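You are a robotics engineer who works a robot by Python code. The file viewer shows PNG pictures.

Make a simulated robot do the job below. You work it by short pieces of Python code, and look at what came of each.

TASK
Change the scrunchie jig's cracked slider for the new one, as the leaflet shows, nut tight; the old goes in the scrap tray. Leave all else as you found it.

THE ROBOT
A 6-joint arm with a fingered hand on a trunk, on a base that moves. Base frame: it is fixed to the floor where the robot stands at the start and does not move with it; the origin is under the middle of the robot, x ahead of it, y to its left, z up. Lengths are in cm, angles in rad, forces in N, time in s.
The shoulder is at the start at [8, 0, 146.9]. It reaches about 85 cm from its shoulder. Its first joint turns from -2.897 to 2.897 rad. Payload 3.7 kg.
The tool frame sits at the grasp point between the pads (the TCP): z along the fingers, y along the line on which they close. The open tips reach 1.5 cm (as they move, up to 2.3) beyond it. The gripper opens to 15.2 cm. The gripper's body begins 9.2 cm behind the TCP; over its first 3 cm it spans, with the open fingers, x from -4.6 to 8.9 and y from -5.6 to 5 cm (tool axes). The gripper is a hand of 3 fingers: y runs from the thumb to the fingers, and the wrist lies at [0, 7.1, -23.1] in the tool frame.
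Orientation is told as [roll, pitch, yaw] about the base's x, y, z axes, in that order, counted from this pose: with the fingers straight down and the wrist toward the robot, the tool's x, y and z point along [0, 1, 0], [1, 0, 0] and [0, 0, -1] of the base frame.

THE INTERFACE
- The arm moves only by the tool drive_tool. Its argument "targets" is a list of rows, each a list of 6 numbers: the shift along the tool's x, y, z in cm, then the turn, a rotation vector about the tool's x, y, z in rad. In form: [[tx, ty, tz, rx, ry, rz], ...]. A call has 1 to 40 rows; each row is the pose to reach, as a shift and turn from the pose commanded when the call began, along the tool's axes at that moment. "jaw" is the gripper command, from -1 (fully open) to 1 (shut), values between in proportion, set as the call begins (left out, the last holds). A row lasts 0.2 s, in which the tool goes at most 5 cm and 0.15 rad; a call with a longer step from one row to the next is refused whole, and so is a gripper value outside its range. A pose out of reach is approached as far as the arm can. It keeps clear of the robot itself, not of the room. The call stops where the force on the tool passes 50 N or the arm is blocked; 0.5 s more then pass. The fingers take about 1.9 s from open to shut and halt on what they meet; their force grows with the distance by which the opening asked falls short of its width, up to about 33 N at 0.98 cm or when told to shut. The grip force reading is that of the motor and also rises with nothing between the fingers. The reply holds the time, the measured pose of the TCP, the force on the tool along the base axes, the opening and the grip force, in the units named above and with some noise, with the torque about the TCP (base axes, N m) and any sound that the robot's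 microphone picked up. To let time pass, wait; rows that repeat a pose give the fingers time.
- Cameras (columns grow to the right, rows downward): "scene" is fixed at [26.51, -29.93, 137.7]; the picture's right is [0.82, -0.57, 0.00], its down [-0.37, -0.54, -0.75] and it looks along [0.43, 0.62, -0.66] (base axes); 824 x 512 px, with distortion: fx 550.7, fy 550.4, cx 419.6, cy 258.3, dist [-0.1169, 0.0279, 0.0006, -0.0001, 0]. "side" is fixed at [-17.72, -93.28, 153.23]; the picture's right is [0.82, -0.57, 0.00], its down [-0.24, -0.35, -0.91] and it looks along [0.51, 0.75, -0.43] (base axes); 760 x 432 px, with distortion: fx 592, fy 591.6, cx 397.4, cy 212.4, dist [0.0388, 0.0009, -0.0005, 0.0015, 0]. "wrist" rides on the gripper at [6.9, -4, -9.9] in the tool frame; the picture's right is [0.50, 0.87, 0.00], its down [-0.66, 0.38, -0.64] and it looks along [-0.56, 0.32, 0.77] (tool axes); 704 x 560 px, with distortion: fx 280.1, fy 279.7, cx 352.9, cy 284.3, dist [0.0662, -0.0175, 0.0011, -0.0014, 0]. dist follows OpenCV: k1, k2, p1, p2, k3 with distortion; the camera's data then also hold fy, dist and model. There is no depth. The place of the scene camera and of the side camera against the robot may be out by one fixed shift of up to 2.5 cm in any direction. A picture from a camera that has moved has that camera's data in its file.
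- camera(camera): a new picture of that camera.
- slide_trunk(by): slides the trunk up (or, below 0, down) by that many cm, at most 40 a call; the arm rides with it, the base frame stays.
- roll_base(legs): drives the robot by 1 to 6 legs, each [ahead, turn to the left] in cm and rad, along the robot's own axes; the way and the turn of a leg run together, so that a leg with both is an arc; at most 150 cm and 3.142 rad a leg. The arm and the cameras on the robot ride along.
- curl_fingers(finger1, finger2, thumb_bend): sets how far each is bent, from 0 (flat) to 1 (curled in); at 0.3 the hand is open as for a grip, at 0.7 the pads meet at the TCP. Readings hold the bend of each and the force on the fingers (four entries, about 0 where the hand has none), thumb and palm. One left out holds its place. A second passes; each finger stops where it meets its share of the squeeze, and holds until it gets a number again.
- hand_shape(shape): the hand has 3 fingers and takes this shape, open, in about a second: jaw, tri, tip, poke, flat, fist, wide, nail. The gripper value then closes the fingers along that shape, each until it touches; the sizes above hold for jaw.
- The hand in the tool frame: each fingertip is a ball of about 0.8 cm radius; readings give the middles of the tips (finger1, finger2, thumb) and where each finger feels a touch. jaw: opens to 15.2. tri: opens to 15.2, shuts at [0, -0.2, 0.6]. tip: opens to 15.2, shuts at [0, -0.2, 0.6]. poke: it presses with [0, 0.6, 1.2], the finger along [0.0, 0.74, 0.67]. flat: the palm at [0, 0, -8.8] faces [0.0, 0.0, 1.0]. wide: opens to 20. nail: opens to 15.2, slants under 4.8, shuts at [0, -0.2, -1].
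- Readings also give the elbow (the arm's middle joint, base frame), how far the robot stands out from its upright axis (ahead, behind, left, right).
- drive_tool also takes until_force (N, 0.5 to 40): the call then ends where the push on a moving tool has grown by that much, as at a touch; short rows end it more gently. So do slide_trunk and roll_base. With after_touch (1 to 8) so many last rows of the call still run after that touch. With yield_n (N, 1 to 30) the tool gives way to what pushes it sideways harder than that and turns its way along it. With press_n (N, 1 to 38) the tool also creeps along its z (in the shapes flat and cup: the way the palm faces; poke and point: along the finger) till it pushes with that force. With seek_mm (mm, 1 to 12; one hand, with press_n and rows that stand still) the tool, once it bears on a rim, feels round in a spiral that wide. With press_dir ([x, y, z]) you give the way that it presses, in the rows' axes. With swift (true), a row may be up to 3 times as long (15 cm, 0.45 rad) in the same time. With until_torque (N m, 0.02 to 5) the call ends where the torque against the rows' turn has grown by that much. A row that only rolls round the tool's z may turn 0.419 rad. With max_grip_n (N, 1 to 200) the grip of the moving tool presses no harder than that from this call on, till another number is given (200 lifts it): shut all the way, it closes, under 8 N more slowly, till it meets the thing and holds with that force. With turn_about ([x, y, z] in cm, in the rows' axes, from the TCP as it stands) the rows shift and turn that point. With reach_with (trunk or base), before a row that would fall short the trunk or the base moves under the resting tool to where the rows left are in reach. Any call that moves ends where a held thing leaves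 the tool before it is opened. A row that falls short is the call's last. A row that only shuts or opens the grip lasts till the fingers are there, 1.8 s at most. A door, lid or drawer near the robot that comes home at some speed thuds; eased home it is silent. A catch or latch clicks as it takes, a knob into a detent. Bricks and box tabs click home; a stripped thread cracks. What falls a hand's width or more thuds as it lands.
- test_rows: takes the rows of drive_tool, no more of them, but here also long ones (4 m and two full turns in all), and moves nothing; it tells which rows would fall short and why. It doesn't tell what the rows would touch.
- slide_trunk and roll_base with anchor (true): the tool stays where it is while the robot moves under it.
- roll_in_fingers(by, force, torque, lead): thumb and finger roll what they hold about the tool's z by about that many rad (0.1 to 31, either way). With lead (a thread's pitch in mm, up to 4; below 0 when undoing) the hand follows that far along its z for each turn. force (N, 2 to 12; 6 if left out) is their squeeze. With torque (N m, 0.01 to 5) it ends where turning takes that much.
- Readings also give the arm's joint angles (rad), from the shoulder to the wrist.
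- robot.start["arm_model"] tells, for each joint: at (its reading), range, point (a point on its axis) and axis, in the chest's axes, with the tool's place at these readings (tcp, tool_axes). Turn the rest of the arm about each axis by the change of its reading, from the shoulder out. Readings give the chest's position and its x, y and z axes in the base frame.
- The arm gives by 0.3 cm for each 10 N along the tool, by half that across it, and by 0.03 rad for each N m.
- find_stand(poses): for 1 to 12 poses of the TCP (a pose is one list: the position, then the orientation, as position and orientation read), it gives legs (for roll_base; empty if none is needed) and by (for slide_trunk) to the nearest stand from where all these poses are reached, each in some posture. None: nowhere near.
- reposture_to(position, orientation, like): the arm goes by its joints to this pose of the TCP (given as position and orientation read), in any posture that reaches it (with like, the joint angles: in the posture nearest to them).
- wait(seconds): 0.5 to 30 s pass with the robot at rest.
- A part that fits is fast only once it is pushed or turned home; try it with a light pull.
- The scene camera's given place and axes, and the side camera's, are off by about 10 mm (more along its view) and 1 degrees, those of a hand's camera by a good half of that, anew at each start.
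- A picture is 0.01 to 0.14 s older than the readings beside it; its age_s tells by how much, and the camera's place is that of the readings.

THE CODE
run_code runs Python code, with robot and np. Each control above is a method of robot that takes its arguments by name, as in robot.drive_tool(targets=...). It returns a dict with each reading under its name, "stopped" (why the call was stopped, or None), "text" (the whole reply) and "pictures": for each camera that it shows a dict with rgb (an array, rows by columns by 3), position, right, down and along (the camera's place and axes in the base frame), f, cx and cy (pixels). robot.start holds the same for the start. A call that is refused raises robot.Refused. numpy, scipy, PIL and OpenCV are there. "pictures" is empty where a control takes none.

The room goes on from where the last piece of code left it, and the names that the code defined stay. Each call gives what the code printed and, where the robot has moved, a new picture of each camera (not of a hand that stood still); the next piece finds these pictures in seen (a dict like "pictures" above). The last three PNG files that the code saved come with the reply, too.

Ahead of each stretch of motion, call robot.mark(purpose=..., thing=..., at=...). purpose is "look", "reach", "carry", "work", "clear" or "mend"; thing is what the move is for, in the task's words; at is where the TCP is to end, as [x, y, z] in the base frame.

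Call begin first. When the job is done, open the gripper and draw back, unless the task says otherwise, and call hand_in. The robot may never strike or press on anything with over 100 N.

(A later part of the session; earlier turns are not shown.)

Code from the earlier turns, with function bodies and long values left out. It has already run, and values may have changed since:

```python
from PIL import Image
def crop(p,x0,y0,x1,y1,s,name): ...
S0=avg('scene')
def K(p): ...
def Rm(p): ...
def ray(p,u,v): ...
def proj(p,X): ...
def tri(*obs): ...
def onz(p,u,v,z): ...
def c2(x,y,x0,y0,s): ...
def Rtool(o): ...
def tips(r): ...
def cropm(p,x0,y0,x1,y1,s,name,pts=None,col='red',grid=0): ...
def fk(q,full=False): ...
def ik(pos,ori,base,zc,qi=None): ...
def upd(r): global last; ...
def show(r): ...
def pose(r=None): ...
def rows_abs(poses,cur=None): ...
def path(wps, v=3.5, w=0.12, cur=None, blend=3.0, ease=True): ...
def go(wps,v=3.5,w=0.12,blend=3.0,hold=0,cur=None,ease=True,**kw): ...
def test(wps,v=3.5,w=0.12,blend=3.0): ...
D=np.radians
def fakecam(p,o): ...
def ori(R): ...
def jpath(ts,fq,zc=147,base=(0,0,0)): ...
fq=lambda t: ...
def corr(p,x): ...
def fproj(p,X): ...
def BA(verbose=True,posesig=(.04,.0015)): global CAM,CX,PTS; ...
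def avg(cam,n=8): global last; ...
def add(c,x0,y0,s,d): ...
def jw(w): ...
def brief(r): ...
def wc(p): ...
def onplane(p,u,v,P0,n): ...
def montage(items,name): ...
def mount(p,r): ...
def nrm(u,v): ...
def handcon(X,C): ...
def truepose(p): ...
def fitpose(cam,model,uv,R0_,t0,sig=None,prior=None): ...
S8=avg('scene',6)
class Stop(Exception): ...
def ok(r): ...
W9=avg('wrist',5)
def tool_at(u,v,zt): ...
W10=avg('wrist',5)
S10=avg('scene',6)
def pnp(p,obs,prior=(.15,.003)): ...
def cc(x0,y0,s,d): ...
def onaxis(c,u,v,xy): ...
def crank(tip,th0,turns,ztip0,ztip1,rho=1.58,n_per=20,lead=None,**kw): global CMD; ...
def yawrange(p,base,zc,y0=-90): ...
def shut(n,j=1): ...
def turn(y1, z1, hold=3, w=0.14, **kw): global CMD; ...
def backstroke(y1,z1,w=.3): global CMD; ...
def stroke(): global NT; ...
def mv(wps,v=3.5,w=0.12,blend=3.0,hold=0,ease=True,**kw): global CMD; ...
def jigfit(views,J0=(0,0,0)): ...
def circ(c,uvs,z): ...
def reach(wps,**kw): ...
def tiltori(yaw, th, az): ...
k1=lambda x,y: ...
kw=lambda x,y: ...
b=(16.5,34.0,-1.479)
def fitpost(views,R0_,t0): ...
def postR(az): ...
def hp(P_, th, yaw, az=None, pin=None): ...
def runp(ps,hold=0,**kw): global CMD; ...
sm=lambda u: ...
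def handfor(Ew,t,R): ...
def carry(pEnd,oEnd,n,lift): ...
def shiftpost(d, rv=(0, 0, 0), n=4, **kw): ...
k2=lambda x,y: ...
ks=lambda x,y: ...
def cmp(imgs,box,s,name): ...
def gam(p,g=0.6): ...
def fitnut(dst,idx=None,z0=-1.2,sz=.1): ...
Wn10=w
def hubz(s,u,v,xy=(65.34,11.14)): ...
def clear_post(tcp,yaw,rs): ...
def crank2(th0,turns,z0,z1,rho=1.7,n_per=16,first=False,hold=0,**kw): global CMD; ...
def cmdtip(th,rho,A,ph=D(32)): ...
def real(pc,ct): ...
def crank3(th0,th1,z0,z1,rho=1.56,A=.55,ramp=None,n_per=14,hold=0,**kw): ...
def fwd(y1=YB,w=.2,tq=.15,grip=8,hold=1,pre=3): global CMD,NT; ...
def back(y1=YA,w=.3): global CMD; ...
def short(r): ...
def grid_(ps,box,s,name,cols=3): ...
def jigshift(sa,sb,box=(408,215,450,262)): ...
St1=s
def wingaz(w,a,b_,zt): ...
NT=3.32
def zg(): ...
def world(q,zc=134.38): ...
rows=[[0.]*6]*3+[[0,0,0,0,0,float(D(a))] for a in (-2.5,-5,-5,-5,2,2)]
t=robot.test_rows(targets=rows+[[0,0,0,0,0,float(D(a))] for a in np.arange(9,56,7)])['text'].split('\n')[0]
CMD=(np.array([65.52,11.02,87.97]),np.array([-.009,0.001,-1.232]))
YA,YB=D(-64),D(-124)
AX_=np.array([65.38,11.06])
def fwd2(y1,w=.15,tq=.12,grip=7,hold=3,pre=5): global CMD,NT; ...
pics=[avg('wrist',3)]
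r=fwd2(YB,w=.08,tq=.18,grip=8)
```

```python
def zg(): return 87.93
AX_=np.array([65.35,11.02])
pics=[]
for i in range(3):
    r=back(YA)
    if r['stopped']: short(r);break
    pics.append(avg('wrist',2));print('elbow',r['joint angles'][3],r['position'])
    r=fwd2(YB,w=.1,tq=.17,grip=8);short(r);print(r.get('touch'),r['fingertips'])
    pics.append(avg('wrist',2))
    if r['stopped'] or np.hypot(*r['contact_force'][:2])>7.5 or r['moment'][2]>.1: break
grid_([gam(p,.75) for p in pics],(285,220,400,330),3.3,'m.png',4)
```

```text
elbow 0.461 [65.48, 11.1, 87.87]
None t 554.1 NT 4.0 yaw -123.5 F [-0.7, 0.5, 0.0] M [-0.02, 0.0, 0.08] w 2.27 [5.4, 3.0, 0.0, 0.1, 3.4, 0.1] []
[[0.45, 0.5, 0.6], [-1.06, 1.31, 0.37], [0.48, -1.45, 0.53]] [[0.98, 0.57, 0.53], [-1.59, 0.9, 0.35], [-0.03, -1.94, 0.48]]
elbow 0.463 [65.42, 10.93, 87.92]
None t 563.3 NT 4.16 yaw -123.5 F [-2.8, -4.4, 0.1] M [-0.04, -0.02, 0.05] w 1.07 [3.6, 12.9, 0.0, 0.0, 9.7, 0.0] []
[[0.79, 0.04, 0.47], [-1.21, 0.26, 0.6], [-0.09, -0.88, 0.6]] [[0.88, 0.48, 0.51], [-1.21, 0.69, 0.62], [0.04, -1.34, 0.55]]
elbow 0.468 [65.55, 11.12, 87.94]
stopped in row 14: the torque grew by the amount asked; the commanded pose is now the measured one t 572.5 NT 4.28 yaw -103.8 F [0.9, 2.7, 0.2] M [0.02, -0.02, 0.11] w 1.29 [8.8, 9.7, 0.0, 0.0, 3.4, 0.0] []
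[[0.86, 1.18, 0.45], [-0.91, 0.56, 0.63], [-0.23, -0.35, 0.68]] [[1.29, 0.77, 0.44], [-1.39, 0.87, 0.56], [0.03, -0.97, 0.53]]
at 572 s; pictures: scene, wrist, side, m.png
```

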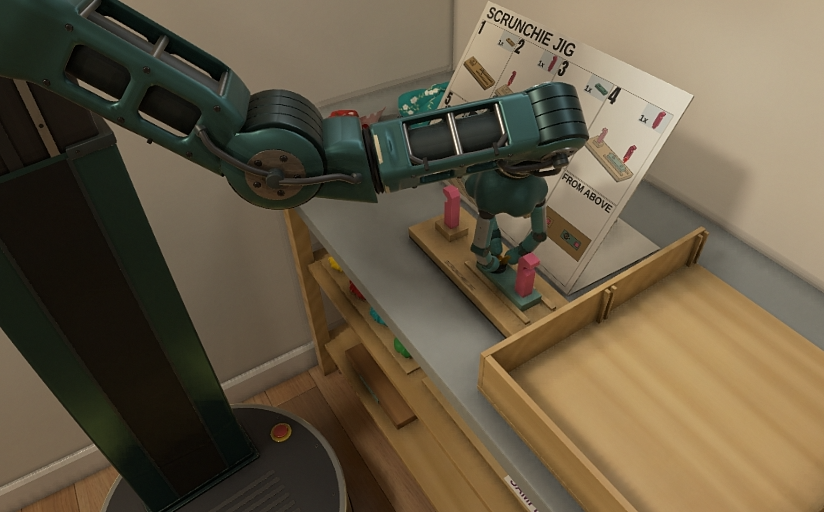

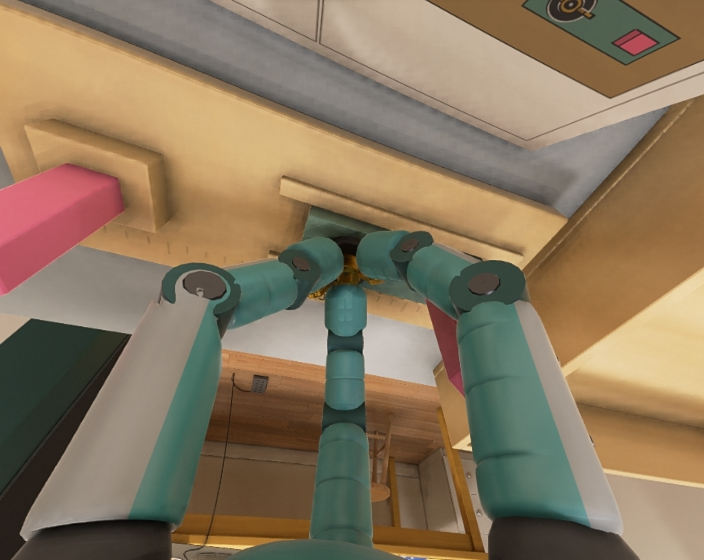

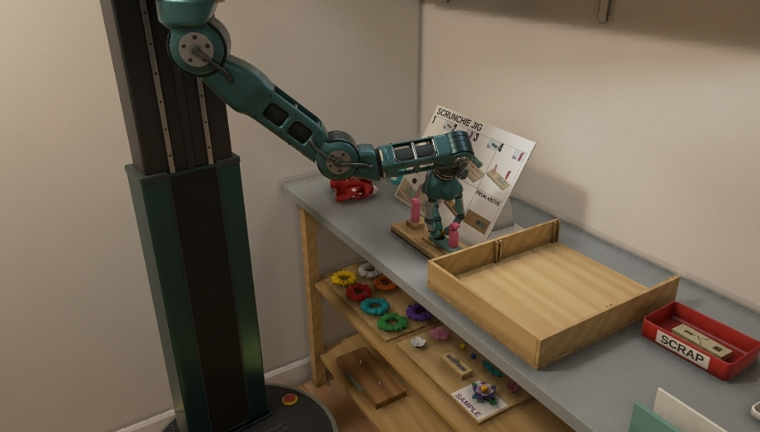

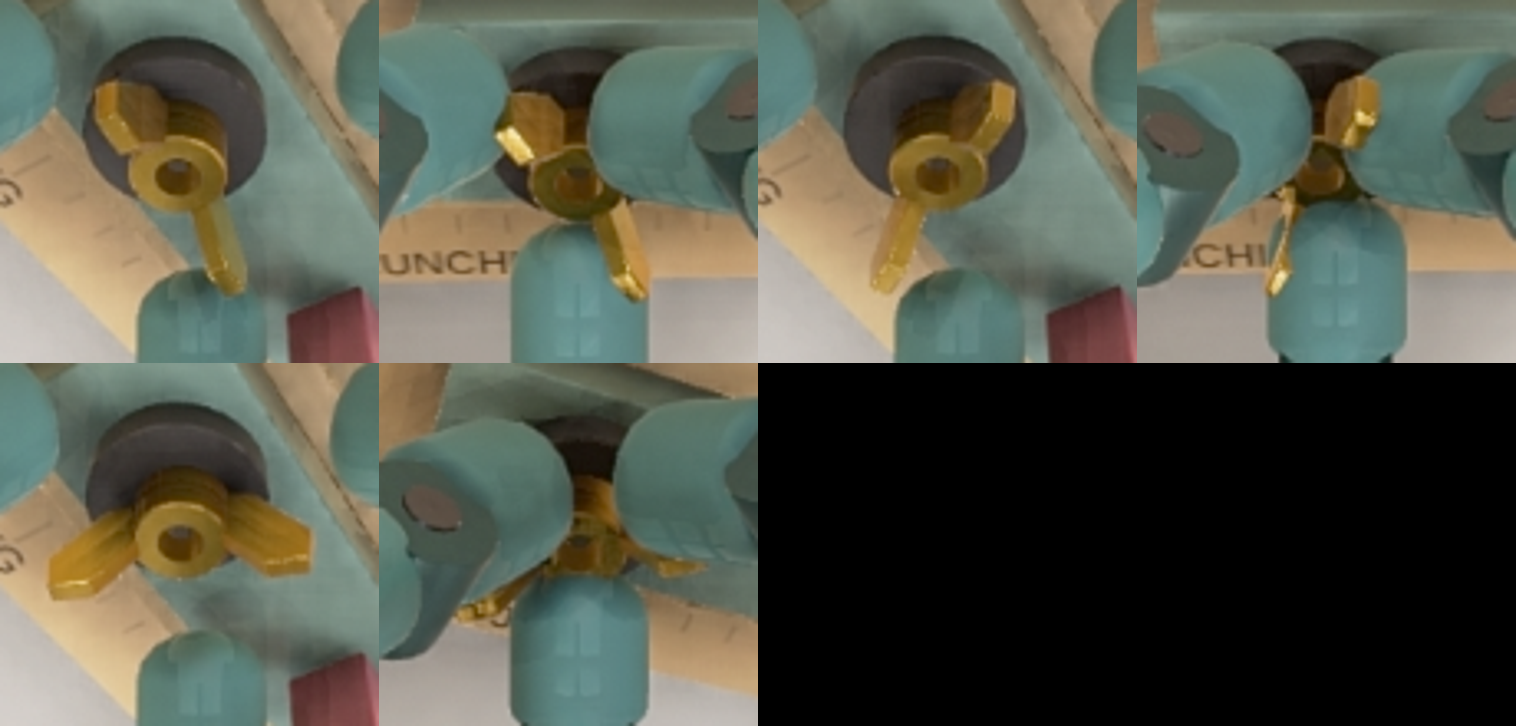

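```python
Wk0=avg('wrist',4);Sk0=dict(CAM['S'],rgb=avg('scene',6)['rgb'])
n=12;rows=[[0.]*6]*2+[[0,0,0,0,0,float(D(14)*(i+1)/n)] for i in range(n)]+[[0,0,0,0,0,float(D(14))]]*2
r=upd(robot.drive_tool(targets=rows,jaw=1,max_grip_n=12,until_torque=.13));brief(r)
Wk1=avg('wrist',4);Sk1=dict(CAM['S'],rgb=avg('scene',6)['rgb'])
cmp([gam(Wk0,.75),gam(Wk1,.75)],(285,225,400,325),6.5,'m.png')
print(jigshift(Sk0,Sk1,(404,222,436,258)),jigshift(Sk0,Sk1,(490,312,530,336)))
```

```text
None t 578.2 p [65.58, 11.2, 87.98] [-0.003, 0.008, -2.055] F [3.1, 0.7, -0.3] M [0.07, 0.04, 0.23] w 1.23 g 12.2 [14.5, 14.7, 0.0, 0.0, 4.2, 0.0] [[1.33, 0.79, 0.46], [-1.39, 0.87, 0.56], [-0.01, -0.92, 0.52]] ['mean force: [3.17, 1.3, 0.46]', 'touch: [[0.8, 1.07, 0.55], [-0.95, 0.65, 0.64], [-0.23, -0.26, 0.62]]', "joints allow a turn about the tool's z of: [1.222, -1.047]"]
[0.07 0.07] [0.04 0.04]
at 578 s; pictures: scene, wrist, side, t.png, m.png
```

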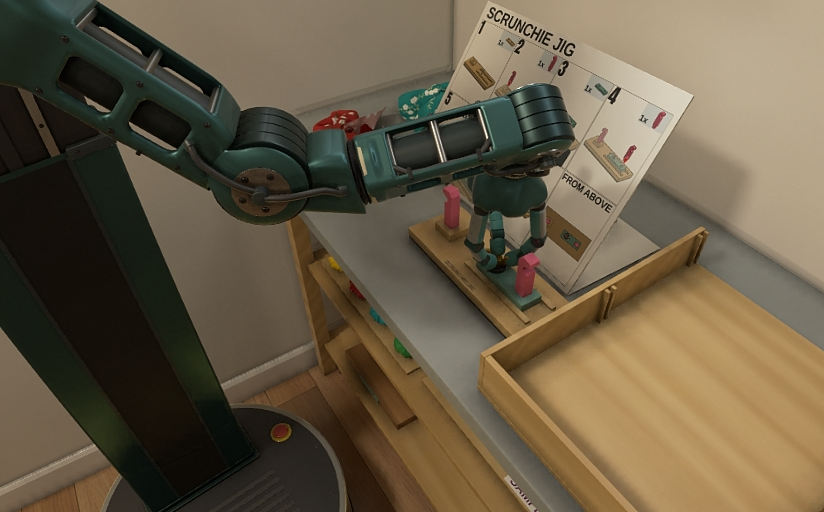

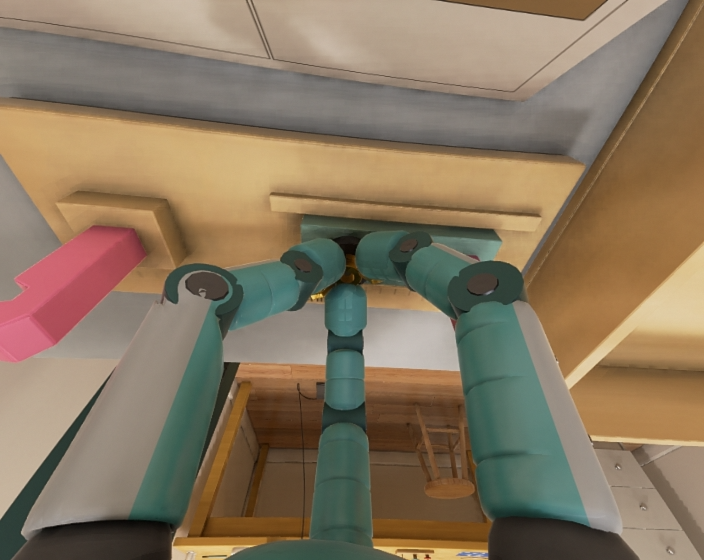

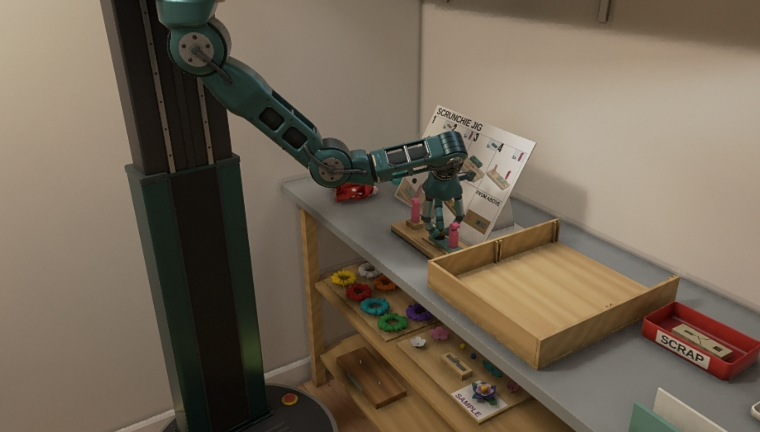

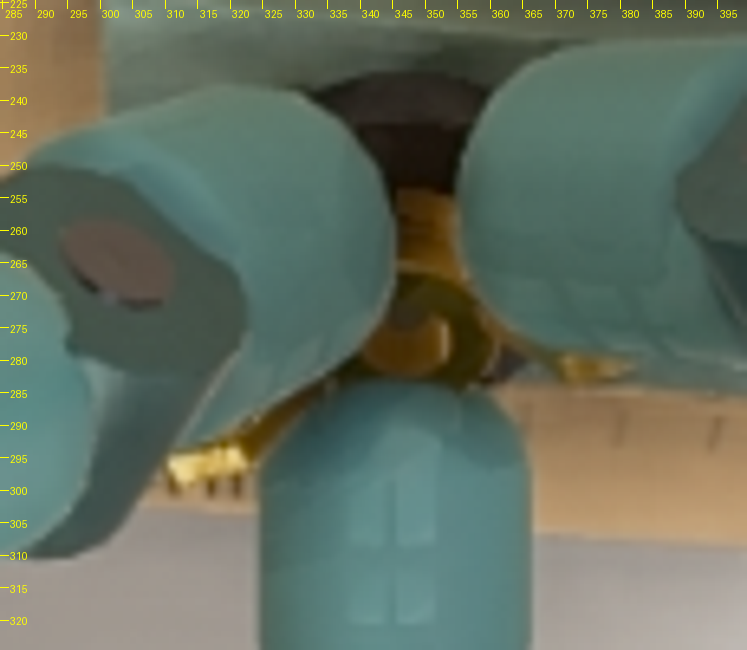

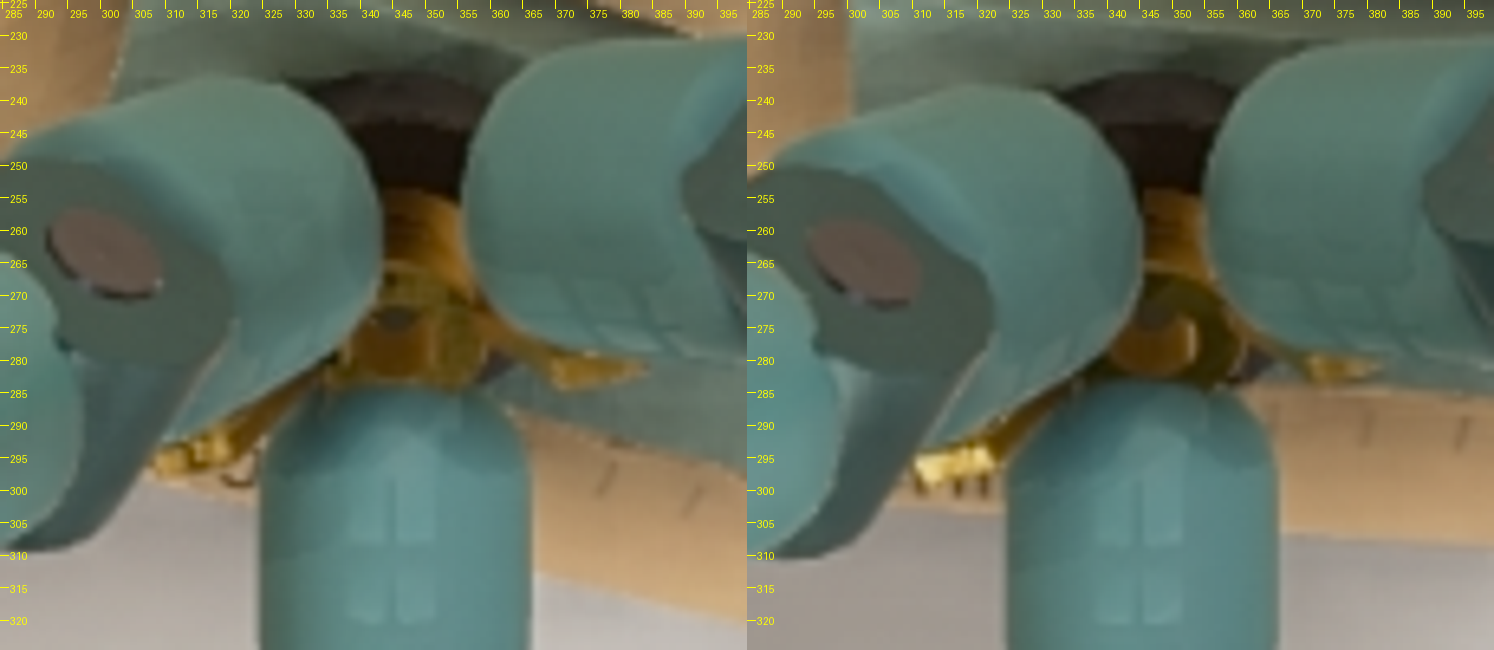

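```python
def snug(deg,grip,tq):
    n=6;rows=[[0.]*6]*2+[[0,0,0,0,0,float(D(deg)*(i+1)/n)] for i in range(n)];rows+=[rows[-1]]*3
    r=upd(robot.drive_tool(targets=rows,jaw=1,max_grip_n=grip,until_torque=tq));brief(r);return r
r=snug(6,16,.15)
Wk2=avg('wrist',4);Sk2=dict(CAM['S'],rgb=avg('scene',6)['rgb'])
cmp([gam(Wk1,.75),gam(Wk2,.75)],(285,225,400,325),6.5,'m.png')
print(jigshift(Sk0,Sk2,(404,222,436,258)),jigshift(Sk0,Sk2,(490,312,530,336)),truepose(Wk2))
c=wc(Wk2);print('post corners px',proj(c,[[65.85,6.2,85.5],[65.85,6.2,91.0]]))
```

```text
None t 580.5 p [65.57, 11.19, 88.2] [-0.004, 0.009, -2.154] F [3.4, 0.1, 4.0] M [0.1, 0.22, 0.3] w 1.23 g 15.6 [18.0, 22.9, 0.1, 0.1, 5.9, 0.0] [[1.06, 0.74, 0.49], [-1.26, 0.72, 0.42], [0.06, -0.31, 0.18]] ['mean force: [2.72, 0.63, 3.56]', 'touch: [[0.79, 1.02, 0.45], [-0.89, 0.72, 0.93], [-0.28, -0.17, 1.03]]', "joints allow a turn about the tool's z of: [1.047, -1.047]"]
[0.08 0.04] [0.01 0.04] (array([65.72260867, 11.26017513, 88.31172321]), array([-0.00225417,  0.00857087, -2.15404557]))
post corners px [[444.70868236 242.06324414]
 [482.72899491 322.91654258]]
at 581 s; pictures: scene, wrist, side, t.png, m.png
```

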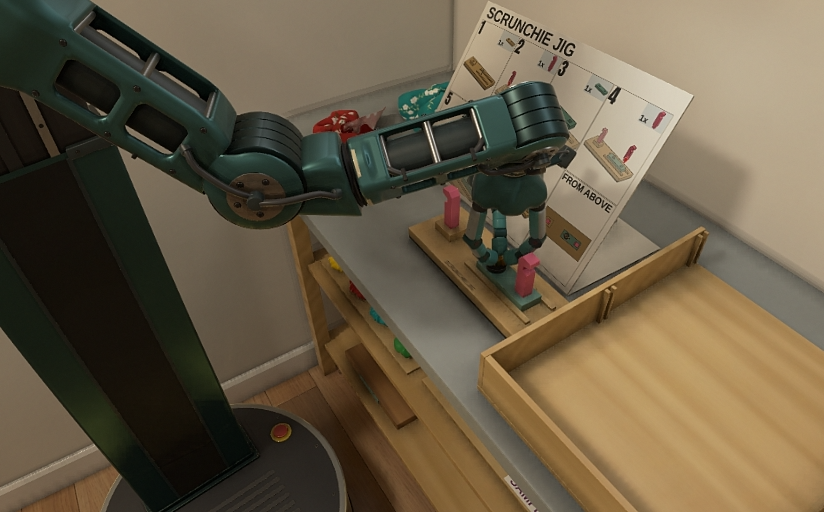

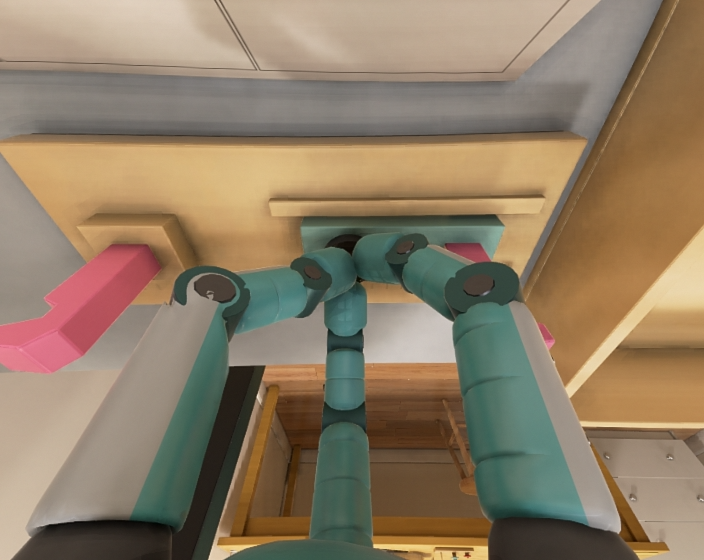

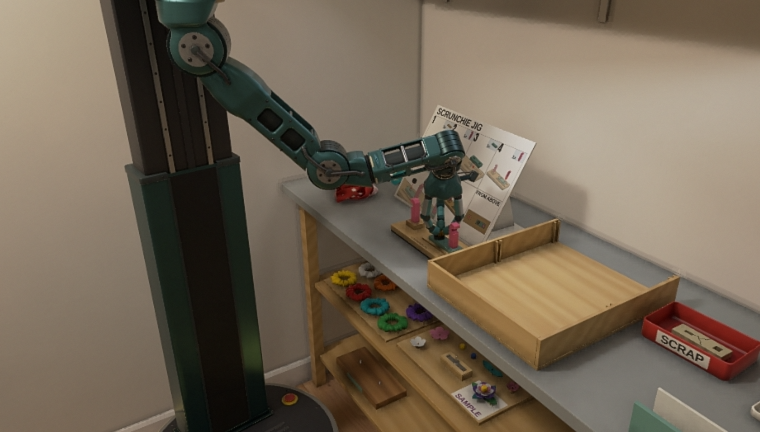

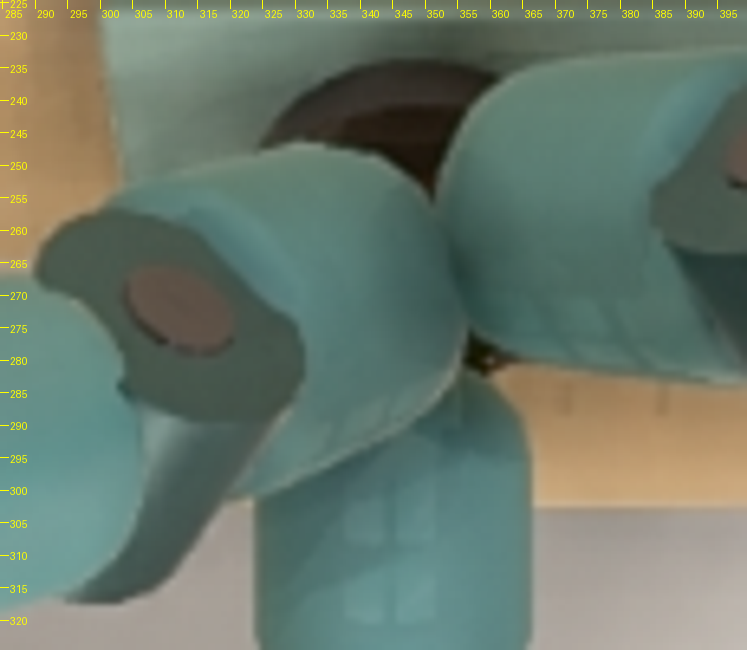

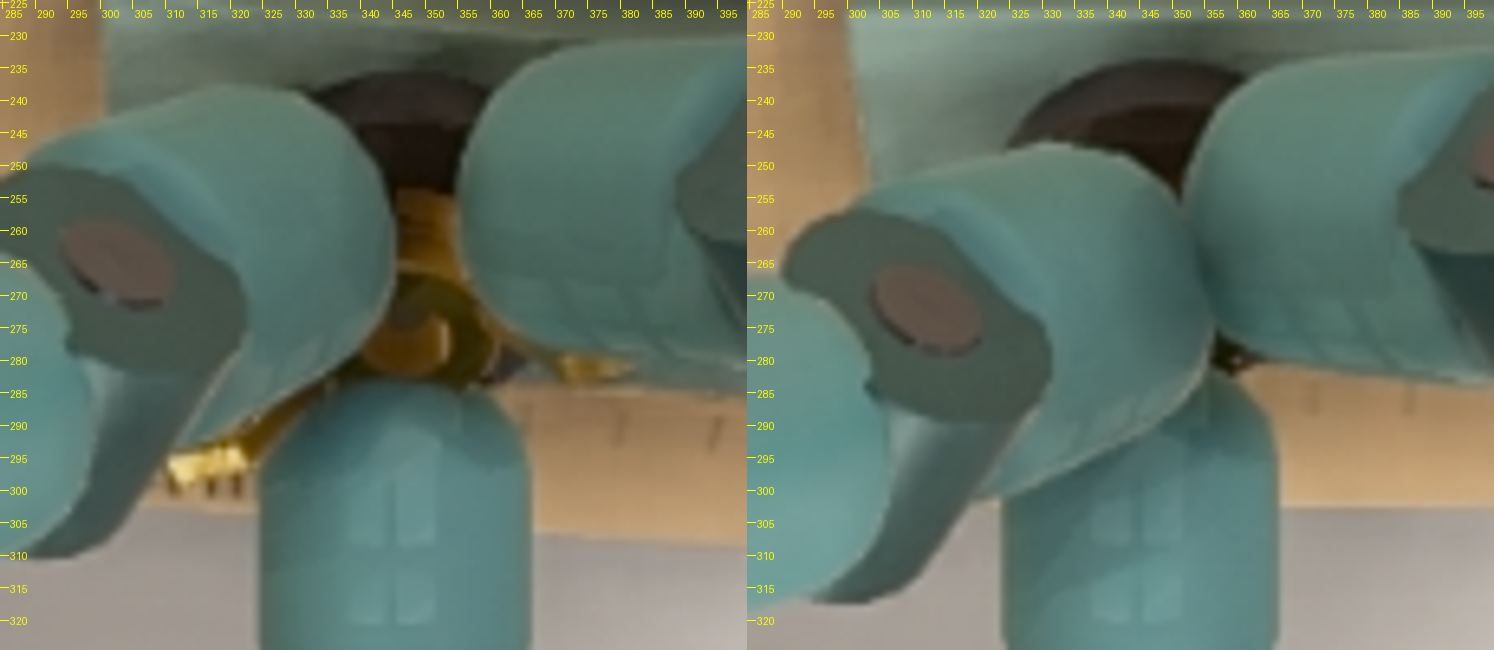

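```python
Sk2=dict(CAM['S'],rgb=avg('scene',12)['rgb'])
a=[]
for p in (St1,Sk1,Sk2):
    cropm(gam(p,.7),475,235,520,280,11,'t.png',grid=5,pts=[[65.32+1.55*np.cos(D(t)),11.14+1.55*np.sin(D(t)),88.07] for t in (90,120,270,300)]);a.append(np.array(Image.open('t.png')))
Image.fromarray(np.hstack(a)).save('m.png')
```

```text
at 581 s; pictures: t.png, m.png
```

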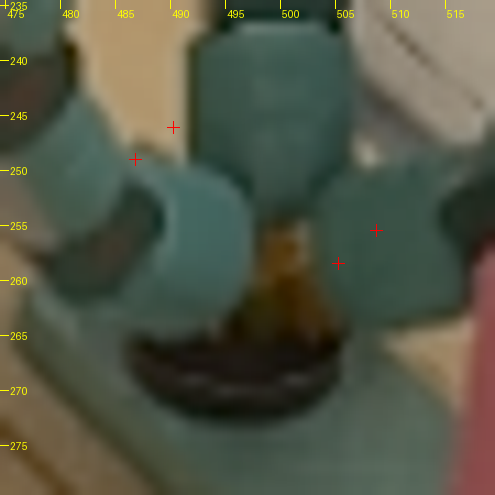

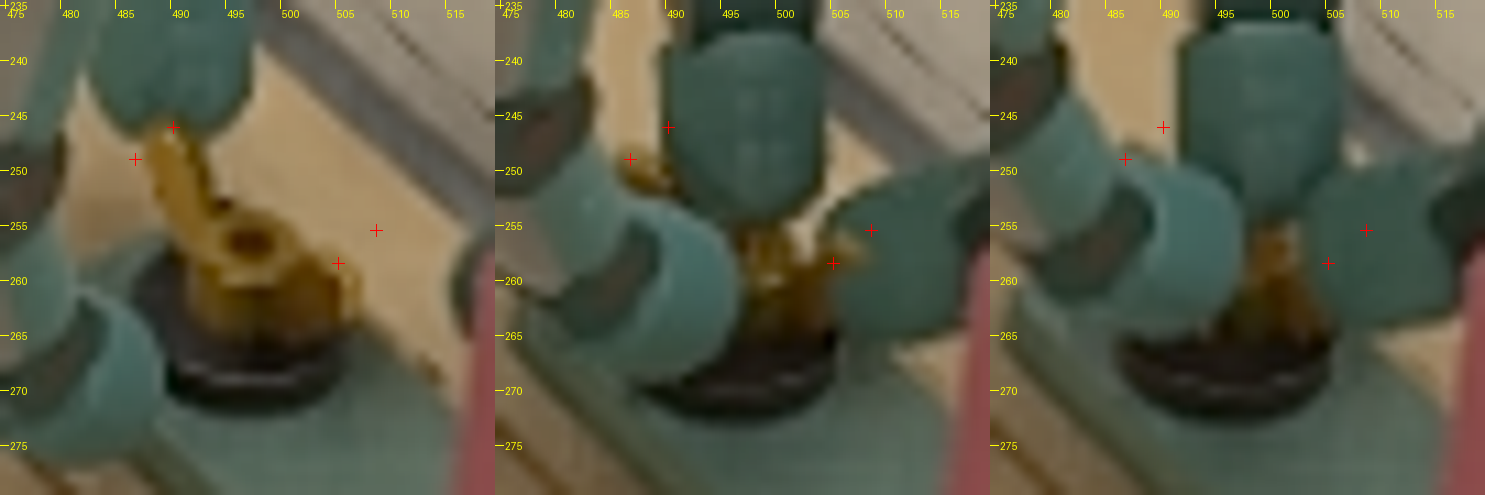

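```python
r=upd(robot.drive_tool(targets=[[0]*6]*6,jaw=jw(4.6)));brief(r)
w=avg('wrist',8);Wk3=w;Sk3=dict(CAM['S'],rgb=avg('scene',16)['rgb'])
cropm(wc(gam(w,.75)),290,220,400,330,9,'wz.png',grid=10)
a=[]
for p in (dict(CAM['S'],rgb=S0['rgb']),St1,Sk3):
    cropm(gam(p,.75),480,240,516,276,14,'t.png',grid=5);a.append(np.array(Image.open('t.png')))
Image.fromarray(np.hstack(a)).save('m.png');print(truepose(w))
```

```text
None t 582.9 p [65.57, 11.2, 88.19] [-0.004, 0.009, -2.154] F [0.7, 1.0, -0.5] M [0.0, 0.01, -0.03] w 4.57 g 0.0 [0.0, 0.1, 0.0, 0.0, 0.1, 0.0] [[2.69, 1.56, 0.64], [-2.83, 1.61, 0.61], [-0.01, -3.1, 0.56]] ['mean force: [0.6, 0.24, 0.36]', "joints allow a turn about the tool's z of: [1.047, -1.047]"]
(array([65.73158891, 11.26019555, 88.29254013]), array([-0.00234096,  0.00851629, -2.15404608]))
at 583 s; pictures: scene, wrist, side, wz.png, t.png, m.png
```

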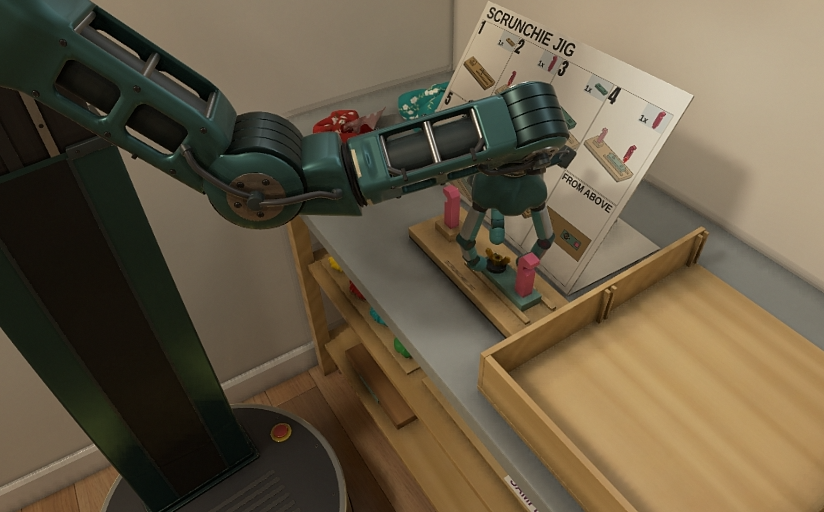

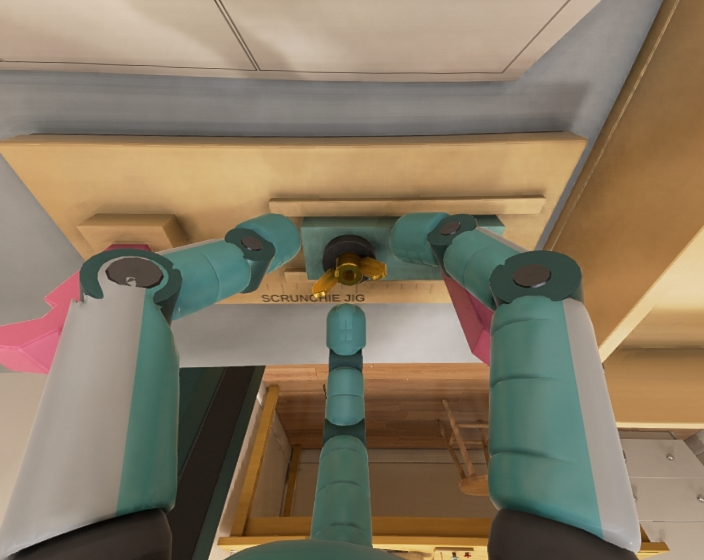

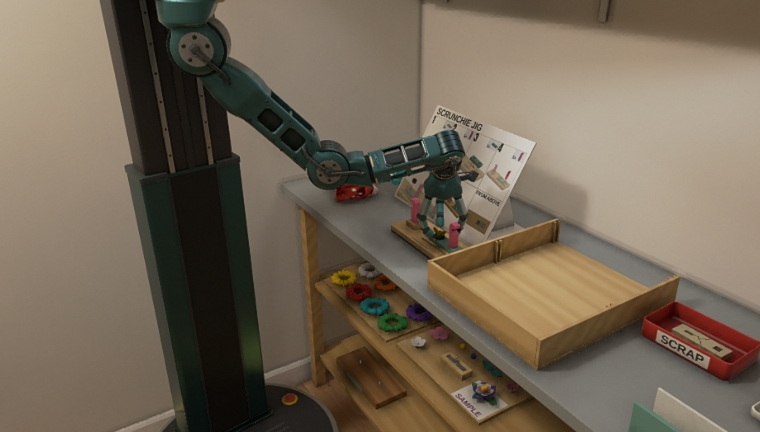

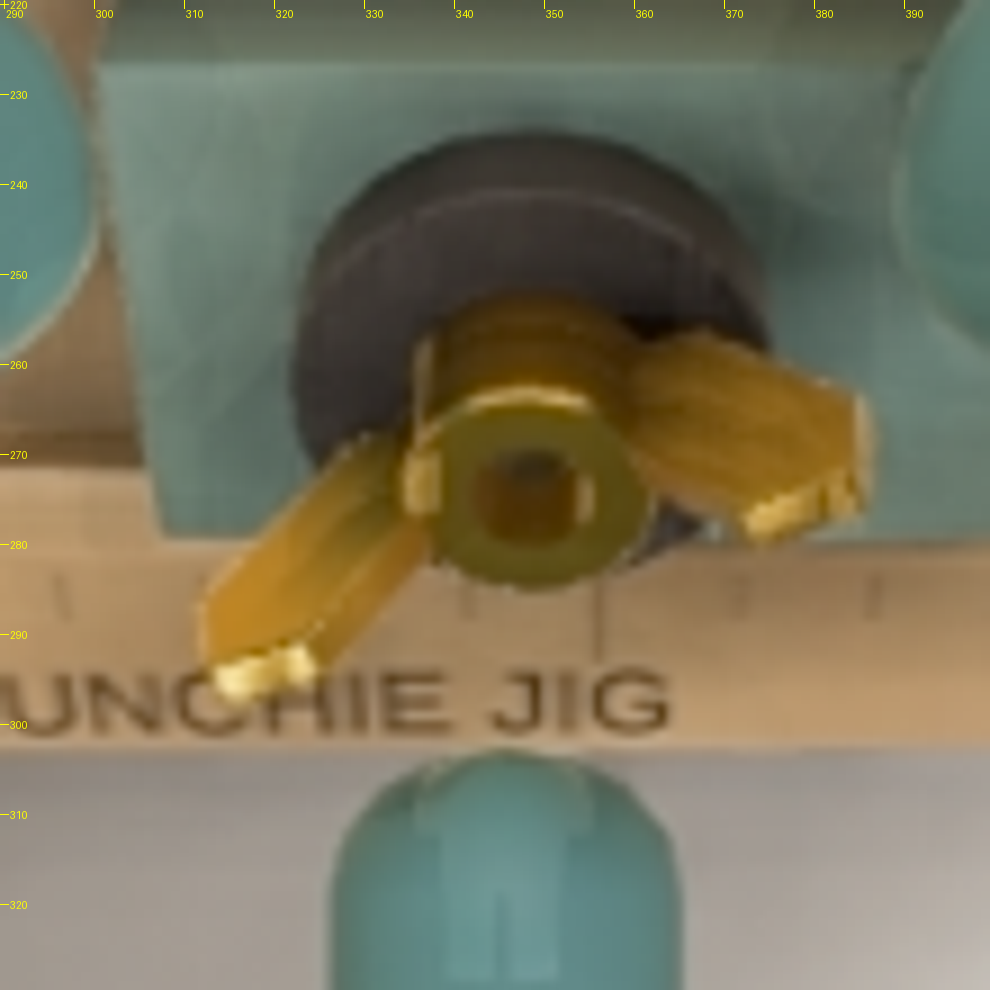

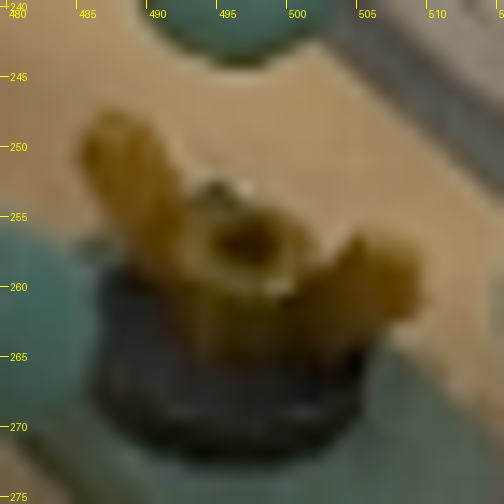

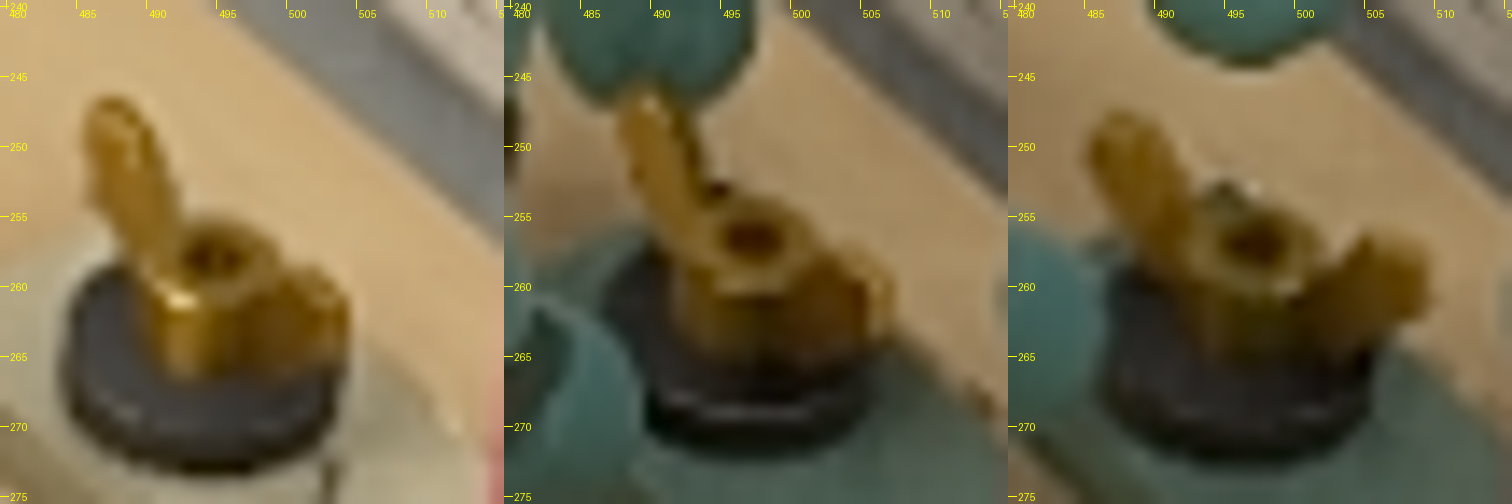

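```python
print('Wk0',wingaz(Wk0,(314,295),(376,281.5),-.1),'Wk1',wingaz(Wk1,(316.5,296),(376,281),-.1),'Wk3',wingaz(Wk3,(319,294),(379,276),.2))
print('jig shift on undoing',jigshift(S8,S10,(404,222,436,258)),jigshift(S8,S10,(490,312,530,336)),jigshift(S0,S8,(404,222,436,258)),jigshift(S0,S8,(490,312,530,336)))
a=[]
for p,box in ((W9,(310,205,390,285)),(W10,(305,228,385,308)),(Wk3,(308,232,388,312))):
    cropm(gam(p,.75),*box,6.2,'t.png',grid=10);a.append(np.array(Image.open('t.png')))
Image.fromarray(np.hstack(a)).save('m.png')
crop(gam(Wn10,.8),500,0,704,270,4,'lf.png')
```

```text
Wk0 122.2773884647461 Wk1 110.82576796166569 Wk3 108.08643196278732
jig shift on undoing [10.07  2.83] [-0.49  0.19] [19.06 18.86] [0.32 0.07]
at 583 s; pictures: t.png, m.png, lf.png
```

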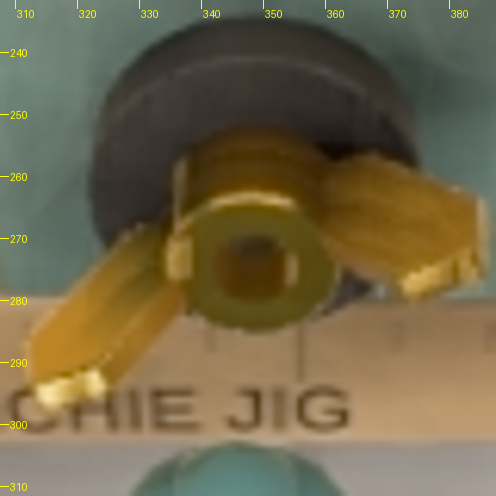

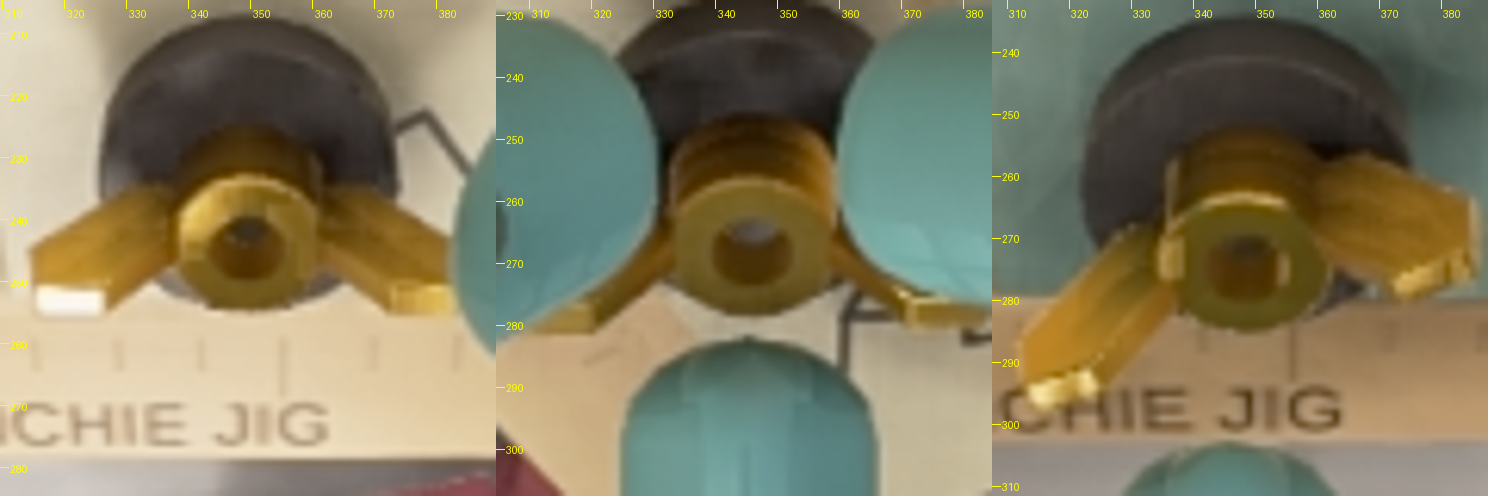

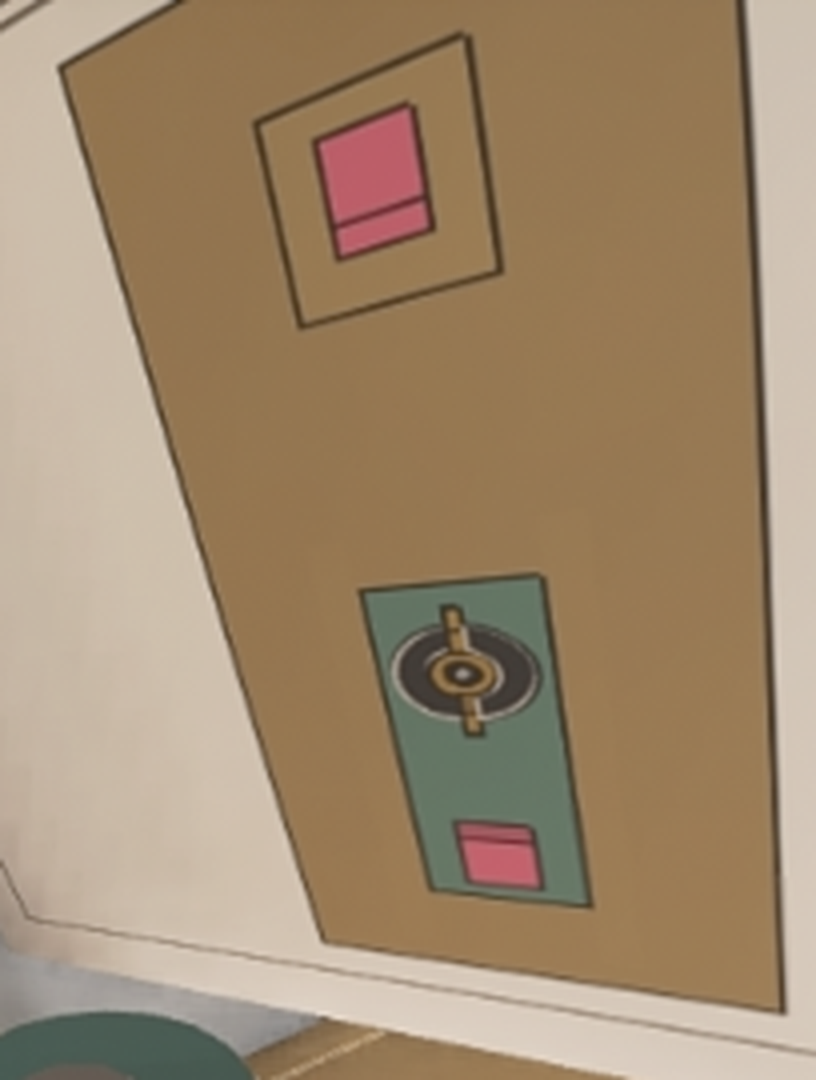

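```python
CMD=(np.array([65.62,11.17,88.2]),np.array([-.003,.008,-2.158]))
q=tool_at(348.5,274.3,1.08);print(q,CMD[0][:2]+(Rtool(CMD[1])@q)[:2])
E=lambda a:np.array([np.cos(D(a)),np.sin(D(a))])
AX_=np.array([65.40,11.05]);YP=-71
TT=1.5*E(108)+1.0*E(198)
rt,r1=np.linalg.solve(np.c_[E(YP+180),-E(YP+60)],2*TT);off=TT-rt*E(YP+180);print(rt,r1,off)
print(ik([*(AX_+off),88.25],[0,0,D(YP)],b,134.38), clear_post([*(AX_+off-[.08,-.05]),88.25],YP,(3.1,3.1,3.1)))
# while still open (r=3.1) go half of the offset, so no tip comes near a wing
for f in (0,.5,1):
    P=off*f;print(f,[round(float(min(np.linalg.norm(P+3.1*E(YP+a)-t*1.85*E(108)) for t in np.linspace(-1,1,21))),2) for a in (60,-60,180)])
robot.mark(purpose='reach',thing='wing nut',at=[*map(float,AX_+off),88.25])
r=mv([[*AX_,88.25,D(-85)],[*(AX_+off),88.25,D(YP)]],v=.6,w=.14,blend=.3,hold=1);ok(r)
w=avg('wrist',4);Wp1=w
cropm(wc(gam(w,.75)),280,200,420,330,7,'wz.png',grid=10);print(truepose(w),r['joint angles'])
```

```text
[-0.21381775  0.31545076  1.08      ] [65.2693204  11.03484326]
1.91015168111312 2.2485924344612425 [-0.79269745 -0.68851612]
(array([-1.06,  0.88,  0.  ,  0.66,  0.54, -2.01,  0.93]), 0.14) 1.7022081453189806
0 [2.71, 2.66, 1.25]
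0.5 [2.23, 3.14, 1.17]
1 [1.75, 3.63, 1.32]
None t 585.1 p [64.62, 10.32, 87.95] [-0.001, -0.007, -1.242] F [0.7, 0.1, 0.7] M [0.02, -0.03, -0.01] w 4.57 g 0.0 [0.1, 0.1, 0.0, 0.0, 0.1, 0.0] [[2.69, 1.56, 0.64], [-2.83, 1.61, 0.61], [-0.01, -3.1, 0.56]] ["joints allow a turn about the tool's z of: [2.094, 0.0]"]
(array([64.56720935, 10.2452729 , 87.99102141]), array([-0.00292921, -0.00513864, -1.24306182])) [-1.059, 0.871, 0.0, 0.682, 0.541, -2.007, 0.942]
at 585 s; pictures: scene, wrist, side, wz.png
```

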